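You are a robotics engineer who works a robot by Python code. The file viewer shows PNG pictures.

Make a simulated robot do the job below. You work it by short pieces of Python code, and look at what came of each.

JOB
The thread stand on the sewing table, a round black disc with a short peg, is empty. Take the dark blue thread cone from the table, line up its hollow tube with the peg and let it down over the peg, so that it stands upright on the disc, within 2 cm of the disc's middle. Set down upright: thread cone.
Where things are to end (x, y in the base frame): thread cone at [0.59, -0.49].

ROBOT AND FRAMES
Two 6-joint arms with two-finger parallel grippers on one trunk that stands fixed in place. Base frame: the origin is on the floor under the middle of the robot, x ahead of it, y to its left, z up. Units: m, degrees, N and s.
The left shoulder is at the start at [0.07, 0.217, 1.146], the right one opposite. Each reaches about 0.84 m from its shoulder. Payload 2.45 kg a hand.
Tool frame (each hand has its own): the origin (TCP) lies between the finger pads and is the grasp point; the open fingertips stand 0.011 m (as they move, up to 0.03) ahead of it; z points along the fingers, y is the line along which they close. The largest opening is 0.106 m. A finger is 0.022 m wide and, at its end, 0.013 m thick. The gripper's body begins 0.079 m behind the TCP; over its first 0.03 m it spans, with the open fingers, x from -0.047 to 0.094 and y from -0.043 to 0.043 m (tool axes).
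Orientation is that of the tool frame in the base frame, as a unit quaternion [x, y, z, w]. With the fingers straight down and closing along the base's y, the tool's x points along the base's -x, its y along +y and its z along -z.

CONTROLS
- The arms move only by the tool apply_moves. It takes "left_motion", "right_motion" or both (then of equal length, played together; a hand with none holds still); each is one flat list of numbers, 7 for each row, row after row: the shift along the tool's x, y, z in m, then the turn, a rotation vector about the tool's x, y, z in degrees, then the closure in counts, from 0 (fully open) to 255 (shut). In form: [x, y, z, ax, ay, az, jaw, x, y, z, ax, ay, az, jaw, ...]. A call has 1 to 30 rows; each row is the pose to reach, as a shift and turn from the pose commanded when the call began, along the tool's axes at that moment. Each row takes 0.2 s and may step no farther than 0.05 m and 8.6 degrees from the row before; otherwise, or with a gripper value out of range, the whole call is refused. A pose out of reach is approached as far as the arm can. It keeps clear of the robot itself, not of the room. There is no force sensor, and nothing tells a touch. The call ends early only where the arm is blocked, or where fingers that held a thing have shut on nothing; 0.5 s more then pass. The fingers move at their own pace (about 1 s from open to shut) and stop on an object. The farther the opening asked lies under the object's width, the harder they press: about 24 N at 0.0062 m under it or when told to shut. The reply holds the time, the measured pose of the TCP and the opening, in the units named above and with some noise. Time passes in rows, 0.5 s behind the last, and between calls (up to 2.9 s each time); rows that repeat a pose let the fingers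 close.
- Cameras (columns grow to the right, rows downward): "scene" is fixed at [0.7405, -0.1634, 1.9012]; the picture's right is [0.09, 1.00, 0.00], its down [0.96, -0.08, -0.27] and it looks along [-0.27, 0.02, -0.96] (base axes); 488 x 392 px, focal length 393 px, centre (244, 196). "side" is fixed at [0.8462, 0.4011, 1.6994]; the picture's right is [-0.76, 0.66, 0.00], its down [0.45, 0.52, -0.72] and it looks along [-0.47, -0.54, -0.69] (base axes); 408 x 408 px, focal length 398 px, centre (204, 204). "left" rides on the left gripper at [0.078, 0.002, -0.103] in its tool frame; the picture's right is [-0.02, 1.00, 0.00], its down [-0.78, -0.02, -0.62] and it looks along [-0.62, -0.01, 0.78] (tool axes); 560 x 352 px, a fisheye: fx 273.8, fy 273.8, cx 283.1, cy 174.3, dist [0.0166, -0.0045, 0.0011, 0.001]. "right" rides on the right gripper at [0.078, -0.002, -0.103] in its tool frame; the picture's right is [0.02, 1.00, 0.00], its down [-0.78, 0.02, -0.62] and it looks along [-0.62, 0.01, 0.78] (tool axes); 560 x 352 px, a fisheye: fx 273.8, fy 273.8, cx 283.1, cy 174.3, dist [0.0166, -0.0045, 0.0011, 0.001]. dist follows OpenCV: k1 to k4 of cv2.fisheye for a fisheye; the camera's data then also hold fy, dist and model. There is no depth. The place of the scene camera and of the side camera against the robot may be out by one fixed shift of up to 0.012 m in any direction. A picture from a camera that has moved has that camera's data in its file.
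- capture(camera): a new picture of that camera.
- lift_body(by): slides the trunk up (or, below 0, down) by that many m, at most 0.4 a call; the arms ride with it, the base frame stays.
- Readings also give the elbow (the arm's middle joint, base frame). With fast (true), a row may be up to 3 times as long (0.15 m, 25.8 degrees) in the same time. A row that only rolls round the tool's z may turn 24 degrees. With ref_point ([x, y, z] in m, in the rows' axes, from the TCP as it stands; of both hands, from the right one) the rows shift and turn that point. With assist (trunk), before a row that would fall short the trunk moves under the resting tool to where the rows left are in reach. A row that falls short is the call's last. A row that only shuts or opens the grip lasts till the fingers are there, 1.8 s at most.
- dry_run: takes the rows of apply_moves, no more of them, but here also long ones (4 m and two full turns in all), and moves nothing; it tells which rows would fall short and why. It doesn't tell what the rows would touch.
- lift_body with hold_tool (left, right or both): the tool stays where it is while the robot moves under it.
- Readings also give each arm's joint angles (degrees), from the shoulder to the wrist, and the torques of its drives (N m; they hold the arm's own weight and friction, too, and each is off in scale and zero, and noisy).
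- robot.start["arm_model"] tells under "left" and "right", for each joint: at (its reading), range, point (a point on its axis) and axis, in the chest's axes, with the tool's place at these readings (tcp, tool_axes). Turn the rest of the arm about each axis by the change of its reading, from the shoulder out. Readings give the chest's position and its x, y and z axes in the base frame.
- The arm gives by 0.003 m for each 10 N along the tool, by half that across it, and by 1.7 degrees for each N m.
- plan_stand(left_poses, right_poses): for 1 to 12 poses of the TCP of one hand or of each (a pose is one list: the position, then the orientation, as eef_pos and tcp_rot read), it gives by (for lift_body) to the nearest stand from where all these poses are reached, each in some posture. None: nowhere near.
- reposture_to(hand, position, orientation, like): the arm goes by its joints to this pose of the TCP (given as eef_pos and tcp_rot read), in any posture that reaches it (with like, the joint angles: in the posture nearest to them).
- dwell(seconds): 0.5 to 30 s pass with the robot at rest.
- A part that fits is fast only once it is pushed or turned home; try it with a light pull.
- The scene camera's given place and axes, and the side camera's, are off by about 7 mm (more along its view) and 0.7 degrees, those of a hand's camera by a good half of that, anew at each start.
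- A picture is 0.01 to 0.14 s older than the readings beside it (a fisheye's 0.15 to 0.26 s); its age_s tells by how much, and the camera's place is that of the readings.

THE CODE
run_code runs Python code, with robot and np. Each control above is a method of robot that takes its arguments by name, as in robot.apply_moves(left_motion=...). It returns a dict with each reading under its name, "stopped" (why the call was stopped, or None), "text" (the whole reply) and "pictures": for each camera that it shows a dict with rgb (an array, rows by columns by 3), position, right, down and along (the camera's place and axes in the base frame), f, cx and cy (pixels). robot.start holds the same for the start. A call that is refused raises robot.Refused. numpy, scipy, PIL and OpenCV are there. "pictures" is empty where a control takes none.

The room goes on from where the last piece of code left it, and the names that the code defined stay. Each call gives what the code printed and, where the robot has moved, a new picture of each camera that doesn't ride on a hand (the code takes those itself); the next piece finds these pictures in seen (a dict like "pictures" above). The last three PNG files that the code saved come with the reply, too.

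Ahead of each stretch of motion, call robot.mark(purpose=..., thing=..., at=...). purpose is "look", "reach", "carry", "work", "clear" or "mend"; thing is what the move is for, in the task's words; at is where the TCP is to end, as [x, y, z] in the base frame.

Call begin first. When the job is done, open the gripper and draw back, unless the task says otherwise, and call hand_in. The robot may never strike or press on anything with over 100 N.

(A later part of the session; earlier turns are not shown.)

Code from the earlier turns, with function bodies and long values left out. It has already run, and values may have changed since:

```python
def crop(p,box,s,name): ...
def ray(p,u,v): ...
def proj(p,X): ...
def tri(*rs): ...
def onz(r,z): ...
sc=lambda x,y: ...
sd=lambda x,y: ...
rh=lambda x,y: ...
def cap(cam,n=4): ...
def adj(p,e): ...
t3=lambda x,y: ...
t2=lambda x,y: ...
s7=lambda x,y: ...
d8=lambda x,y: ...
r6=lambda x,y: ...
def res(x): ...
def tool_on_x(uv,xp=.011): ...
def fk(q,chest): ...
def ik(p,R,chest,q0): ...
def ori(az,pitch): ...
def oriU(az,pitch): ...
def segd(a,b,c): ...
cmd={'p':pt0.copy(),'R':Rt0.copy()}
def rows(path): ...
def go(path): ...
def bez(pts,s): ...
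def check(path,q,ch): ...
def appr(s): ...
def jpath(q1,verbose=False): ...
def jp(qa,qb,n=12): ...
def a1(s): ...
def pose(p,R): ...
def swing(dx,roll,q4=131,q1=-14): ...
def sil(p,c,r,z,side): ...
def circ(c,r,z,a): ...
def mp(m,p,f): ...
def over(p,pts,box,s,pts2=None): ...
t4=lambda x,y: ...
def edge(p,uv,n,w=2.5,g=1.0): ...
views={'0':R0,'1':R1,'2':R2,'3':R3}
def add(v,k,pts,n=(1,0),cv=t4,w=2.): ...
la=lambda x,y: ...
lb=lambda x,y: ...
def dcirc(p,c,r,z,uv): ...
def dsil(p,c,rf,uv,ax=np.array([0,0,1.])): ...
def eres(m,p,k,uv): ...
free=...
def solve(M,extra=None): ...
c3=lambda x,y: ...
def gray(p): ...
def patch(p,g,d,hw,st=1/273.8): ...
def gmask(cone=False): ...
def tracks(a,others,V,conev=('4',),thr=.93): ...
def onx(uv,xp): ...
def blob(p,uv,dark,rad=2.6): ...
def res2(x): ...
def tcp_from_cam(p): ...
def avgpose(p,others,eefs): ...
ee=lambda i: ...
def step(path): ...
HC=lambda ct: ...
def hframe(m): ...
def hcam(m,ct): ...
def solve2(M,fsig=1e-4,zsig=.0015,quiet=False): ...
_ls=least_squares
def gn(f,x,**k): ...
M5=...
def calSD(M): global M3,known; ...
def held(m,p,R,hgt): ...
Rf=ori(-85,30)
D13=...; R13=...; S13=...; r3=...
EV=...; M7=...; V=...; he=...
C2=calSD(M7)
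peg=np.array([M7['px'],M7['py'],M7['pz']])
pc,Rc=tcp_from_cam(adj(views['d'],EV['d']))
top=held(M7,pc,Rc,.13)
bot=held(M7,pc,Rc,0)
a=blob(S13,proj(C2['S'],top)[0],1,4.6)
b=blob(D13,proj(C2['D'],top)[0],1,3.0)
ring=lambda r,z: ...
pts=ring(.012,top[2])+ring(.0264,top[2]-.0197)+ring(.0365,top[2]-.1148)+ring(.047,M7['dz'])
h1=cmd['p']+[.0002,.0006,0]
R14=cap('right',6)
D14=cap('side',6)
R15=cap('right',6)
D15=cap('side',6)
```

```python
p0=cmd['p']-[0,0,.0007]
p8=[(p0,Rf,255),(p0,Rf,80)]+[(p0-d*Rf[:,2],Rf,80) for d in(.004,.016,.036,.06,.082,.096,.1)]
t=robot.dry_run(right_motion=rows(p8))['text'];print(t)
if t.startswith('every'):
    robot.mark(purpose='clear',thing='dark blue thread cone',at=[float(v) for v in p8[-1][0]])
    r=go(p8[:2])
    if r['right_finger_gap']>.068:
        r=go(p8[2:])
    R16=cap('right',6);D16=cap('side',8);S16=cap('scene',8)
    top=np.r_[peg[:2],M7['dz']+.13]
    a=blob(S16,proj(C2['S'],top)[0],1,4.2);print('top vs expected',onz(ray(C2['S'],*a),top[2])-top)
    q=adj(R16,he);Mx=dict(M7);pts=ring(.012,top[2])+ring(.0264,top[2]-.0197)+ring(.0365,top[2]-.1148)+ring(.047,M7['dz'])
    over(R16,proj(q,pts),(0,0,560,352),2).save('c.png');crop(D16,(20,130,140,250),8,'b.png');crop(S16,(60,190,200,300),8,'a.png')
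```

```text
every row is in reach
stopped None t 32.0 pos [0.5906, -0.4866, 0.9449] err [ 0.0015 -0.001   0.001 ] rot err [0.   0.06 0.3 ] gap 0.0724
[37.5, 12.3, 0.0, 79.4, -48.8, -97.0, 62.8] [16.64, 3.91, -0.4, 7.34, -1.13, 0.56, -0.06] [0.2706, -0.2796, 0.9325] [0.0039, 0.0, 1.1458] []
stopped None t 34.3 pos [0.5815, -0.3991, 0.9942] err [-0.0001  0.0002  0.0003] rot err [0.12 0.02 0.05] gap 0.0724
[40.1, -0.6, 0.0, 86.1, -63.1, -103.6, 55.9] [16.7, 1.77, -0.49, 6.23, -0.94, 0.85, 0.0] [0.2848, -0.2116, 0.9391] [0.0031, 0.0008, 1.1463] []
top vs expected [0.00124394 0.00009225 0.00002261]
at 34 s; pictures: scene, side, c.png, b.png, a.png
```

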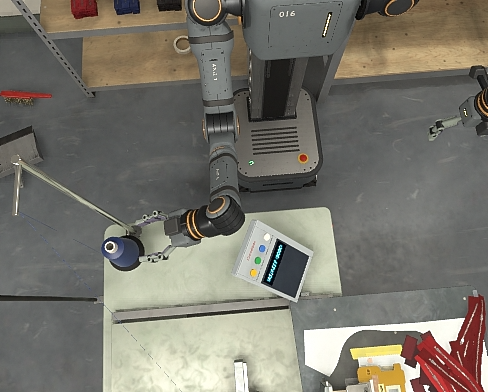

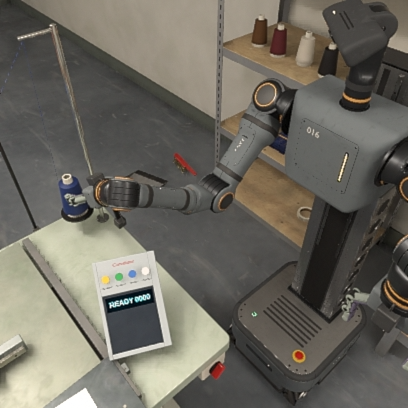

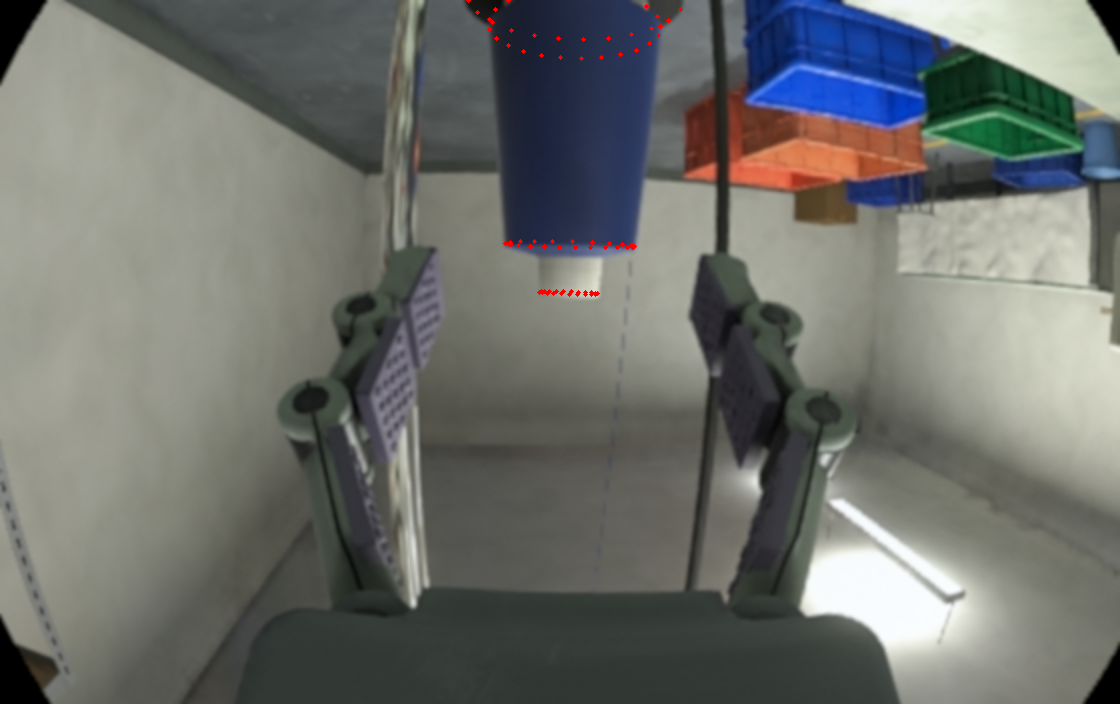

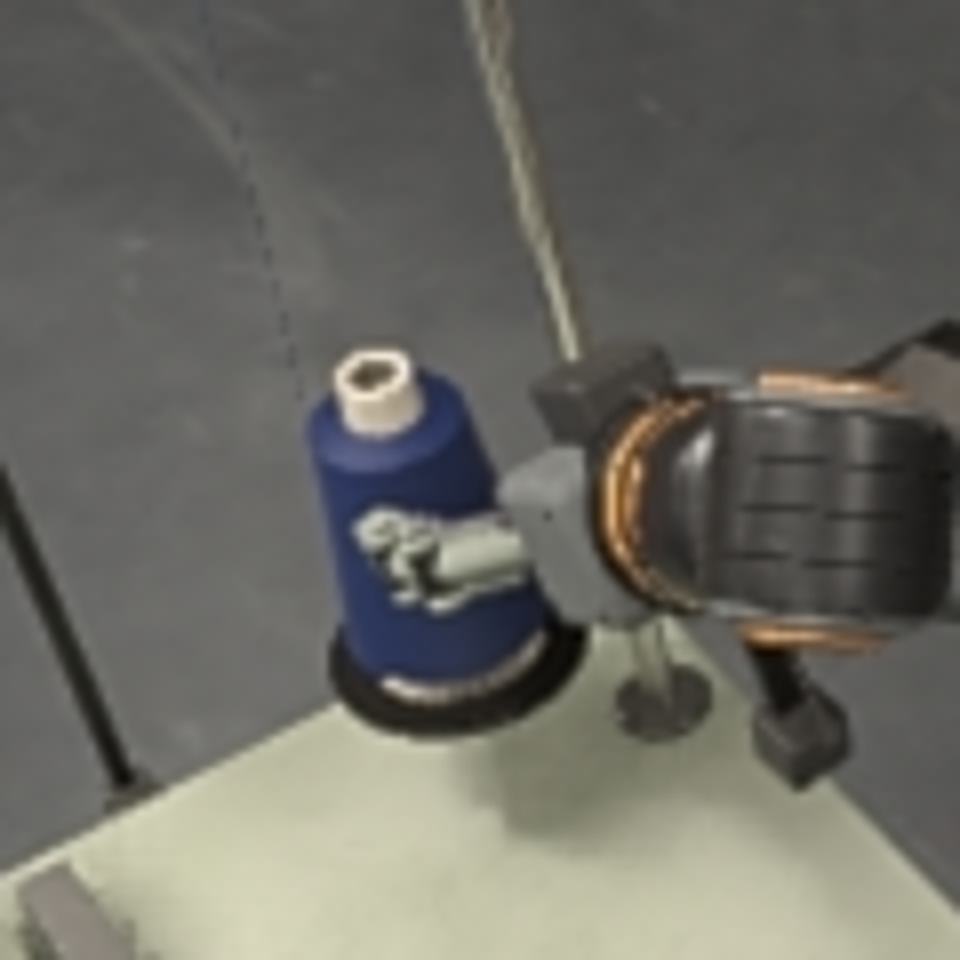

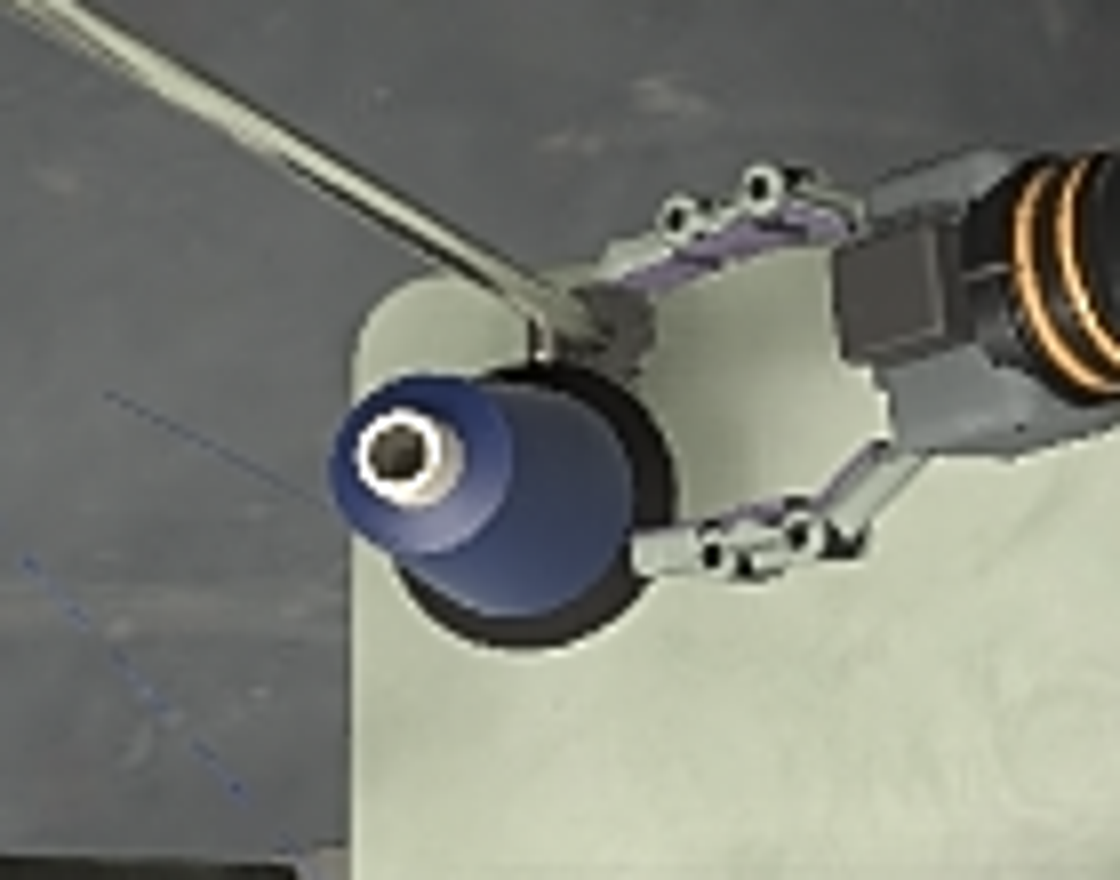

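```python
p0=cmd['p'].copy();pe=p0+[-.008,.04,.045]
p9=[(p0+(pe-p0)*s,ori(-85+10*s,30),int(80*(1-s))) for s in(.15,.45,.8,1)]
t=robot.dry_run(right_motion=rows(p9))['text'];print(t)
if t.startswith('every'):
    robot.mark(purpose='clear',thing='dark blue thread cone',at=[float(v) for v in pe])
    r=go(p9)
S17=cap('scene',6)
a=blob(S17,proj(C2['S'],top)[0],1,4.2);print('cone top',onz(ray(C2['S'],*a),top[2]),'peg',peg)
```

```text
every row is in reach
stopped None t 35.6 pos [0.5735, -0.3621, 1.0389] err [-0.0001 -0.0028  0.    ] rot err [0.03 0.25 0.06] gap 0.1059
[39.2, -7.1, 0.0, 97.5, -65.8, -101.4, 42.2] [16.88, -0.46, -0.52, 5.64, -0.91, 1.08, 0.03] [0.2788, -0.1814, 0.9367] [0.003, 0.001, 1.1463] []
cone top [ 0.5926 -0.4889  0.9913] peg [ 0.59135606 -0.48899225  0.93125085]
at 36 s; pictures: scene, side
```

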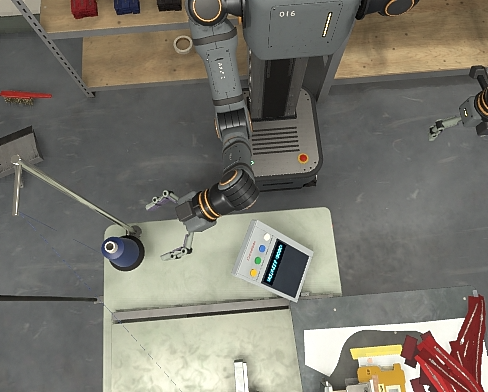

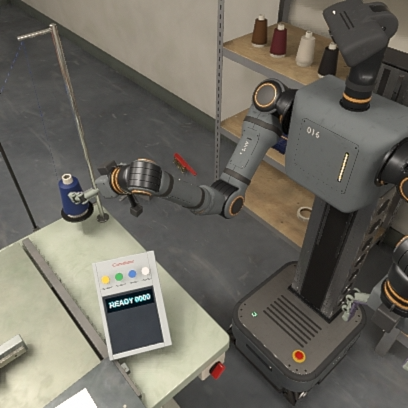

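Request:
hand_in()

```text
Handed in.
```

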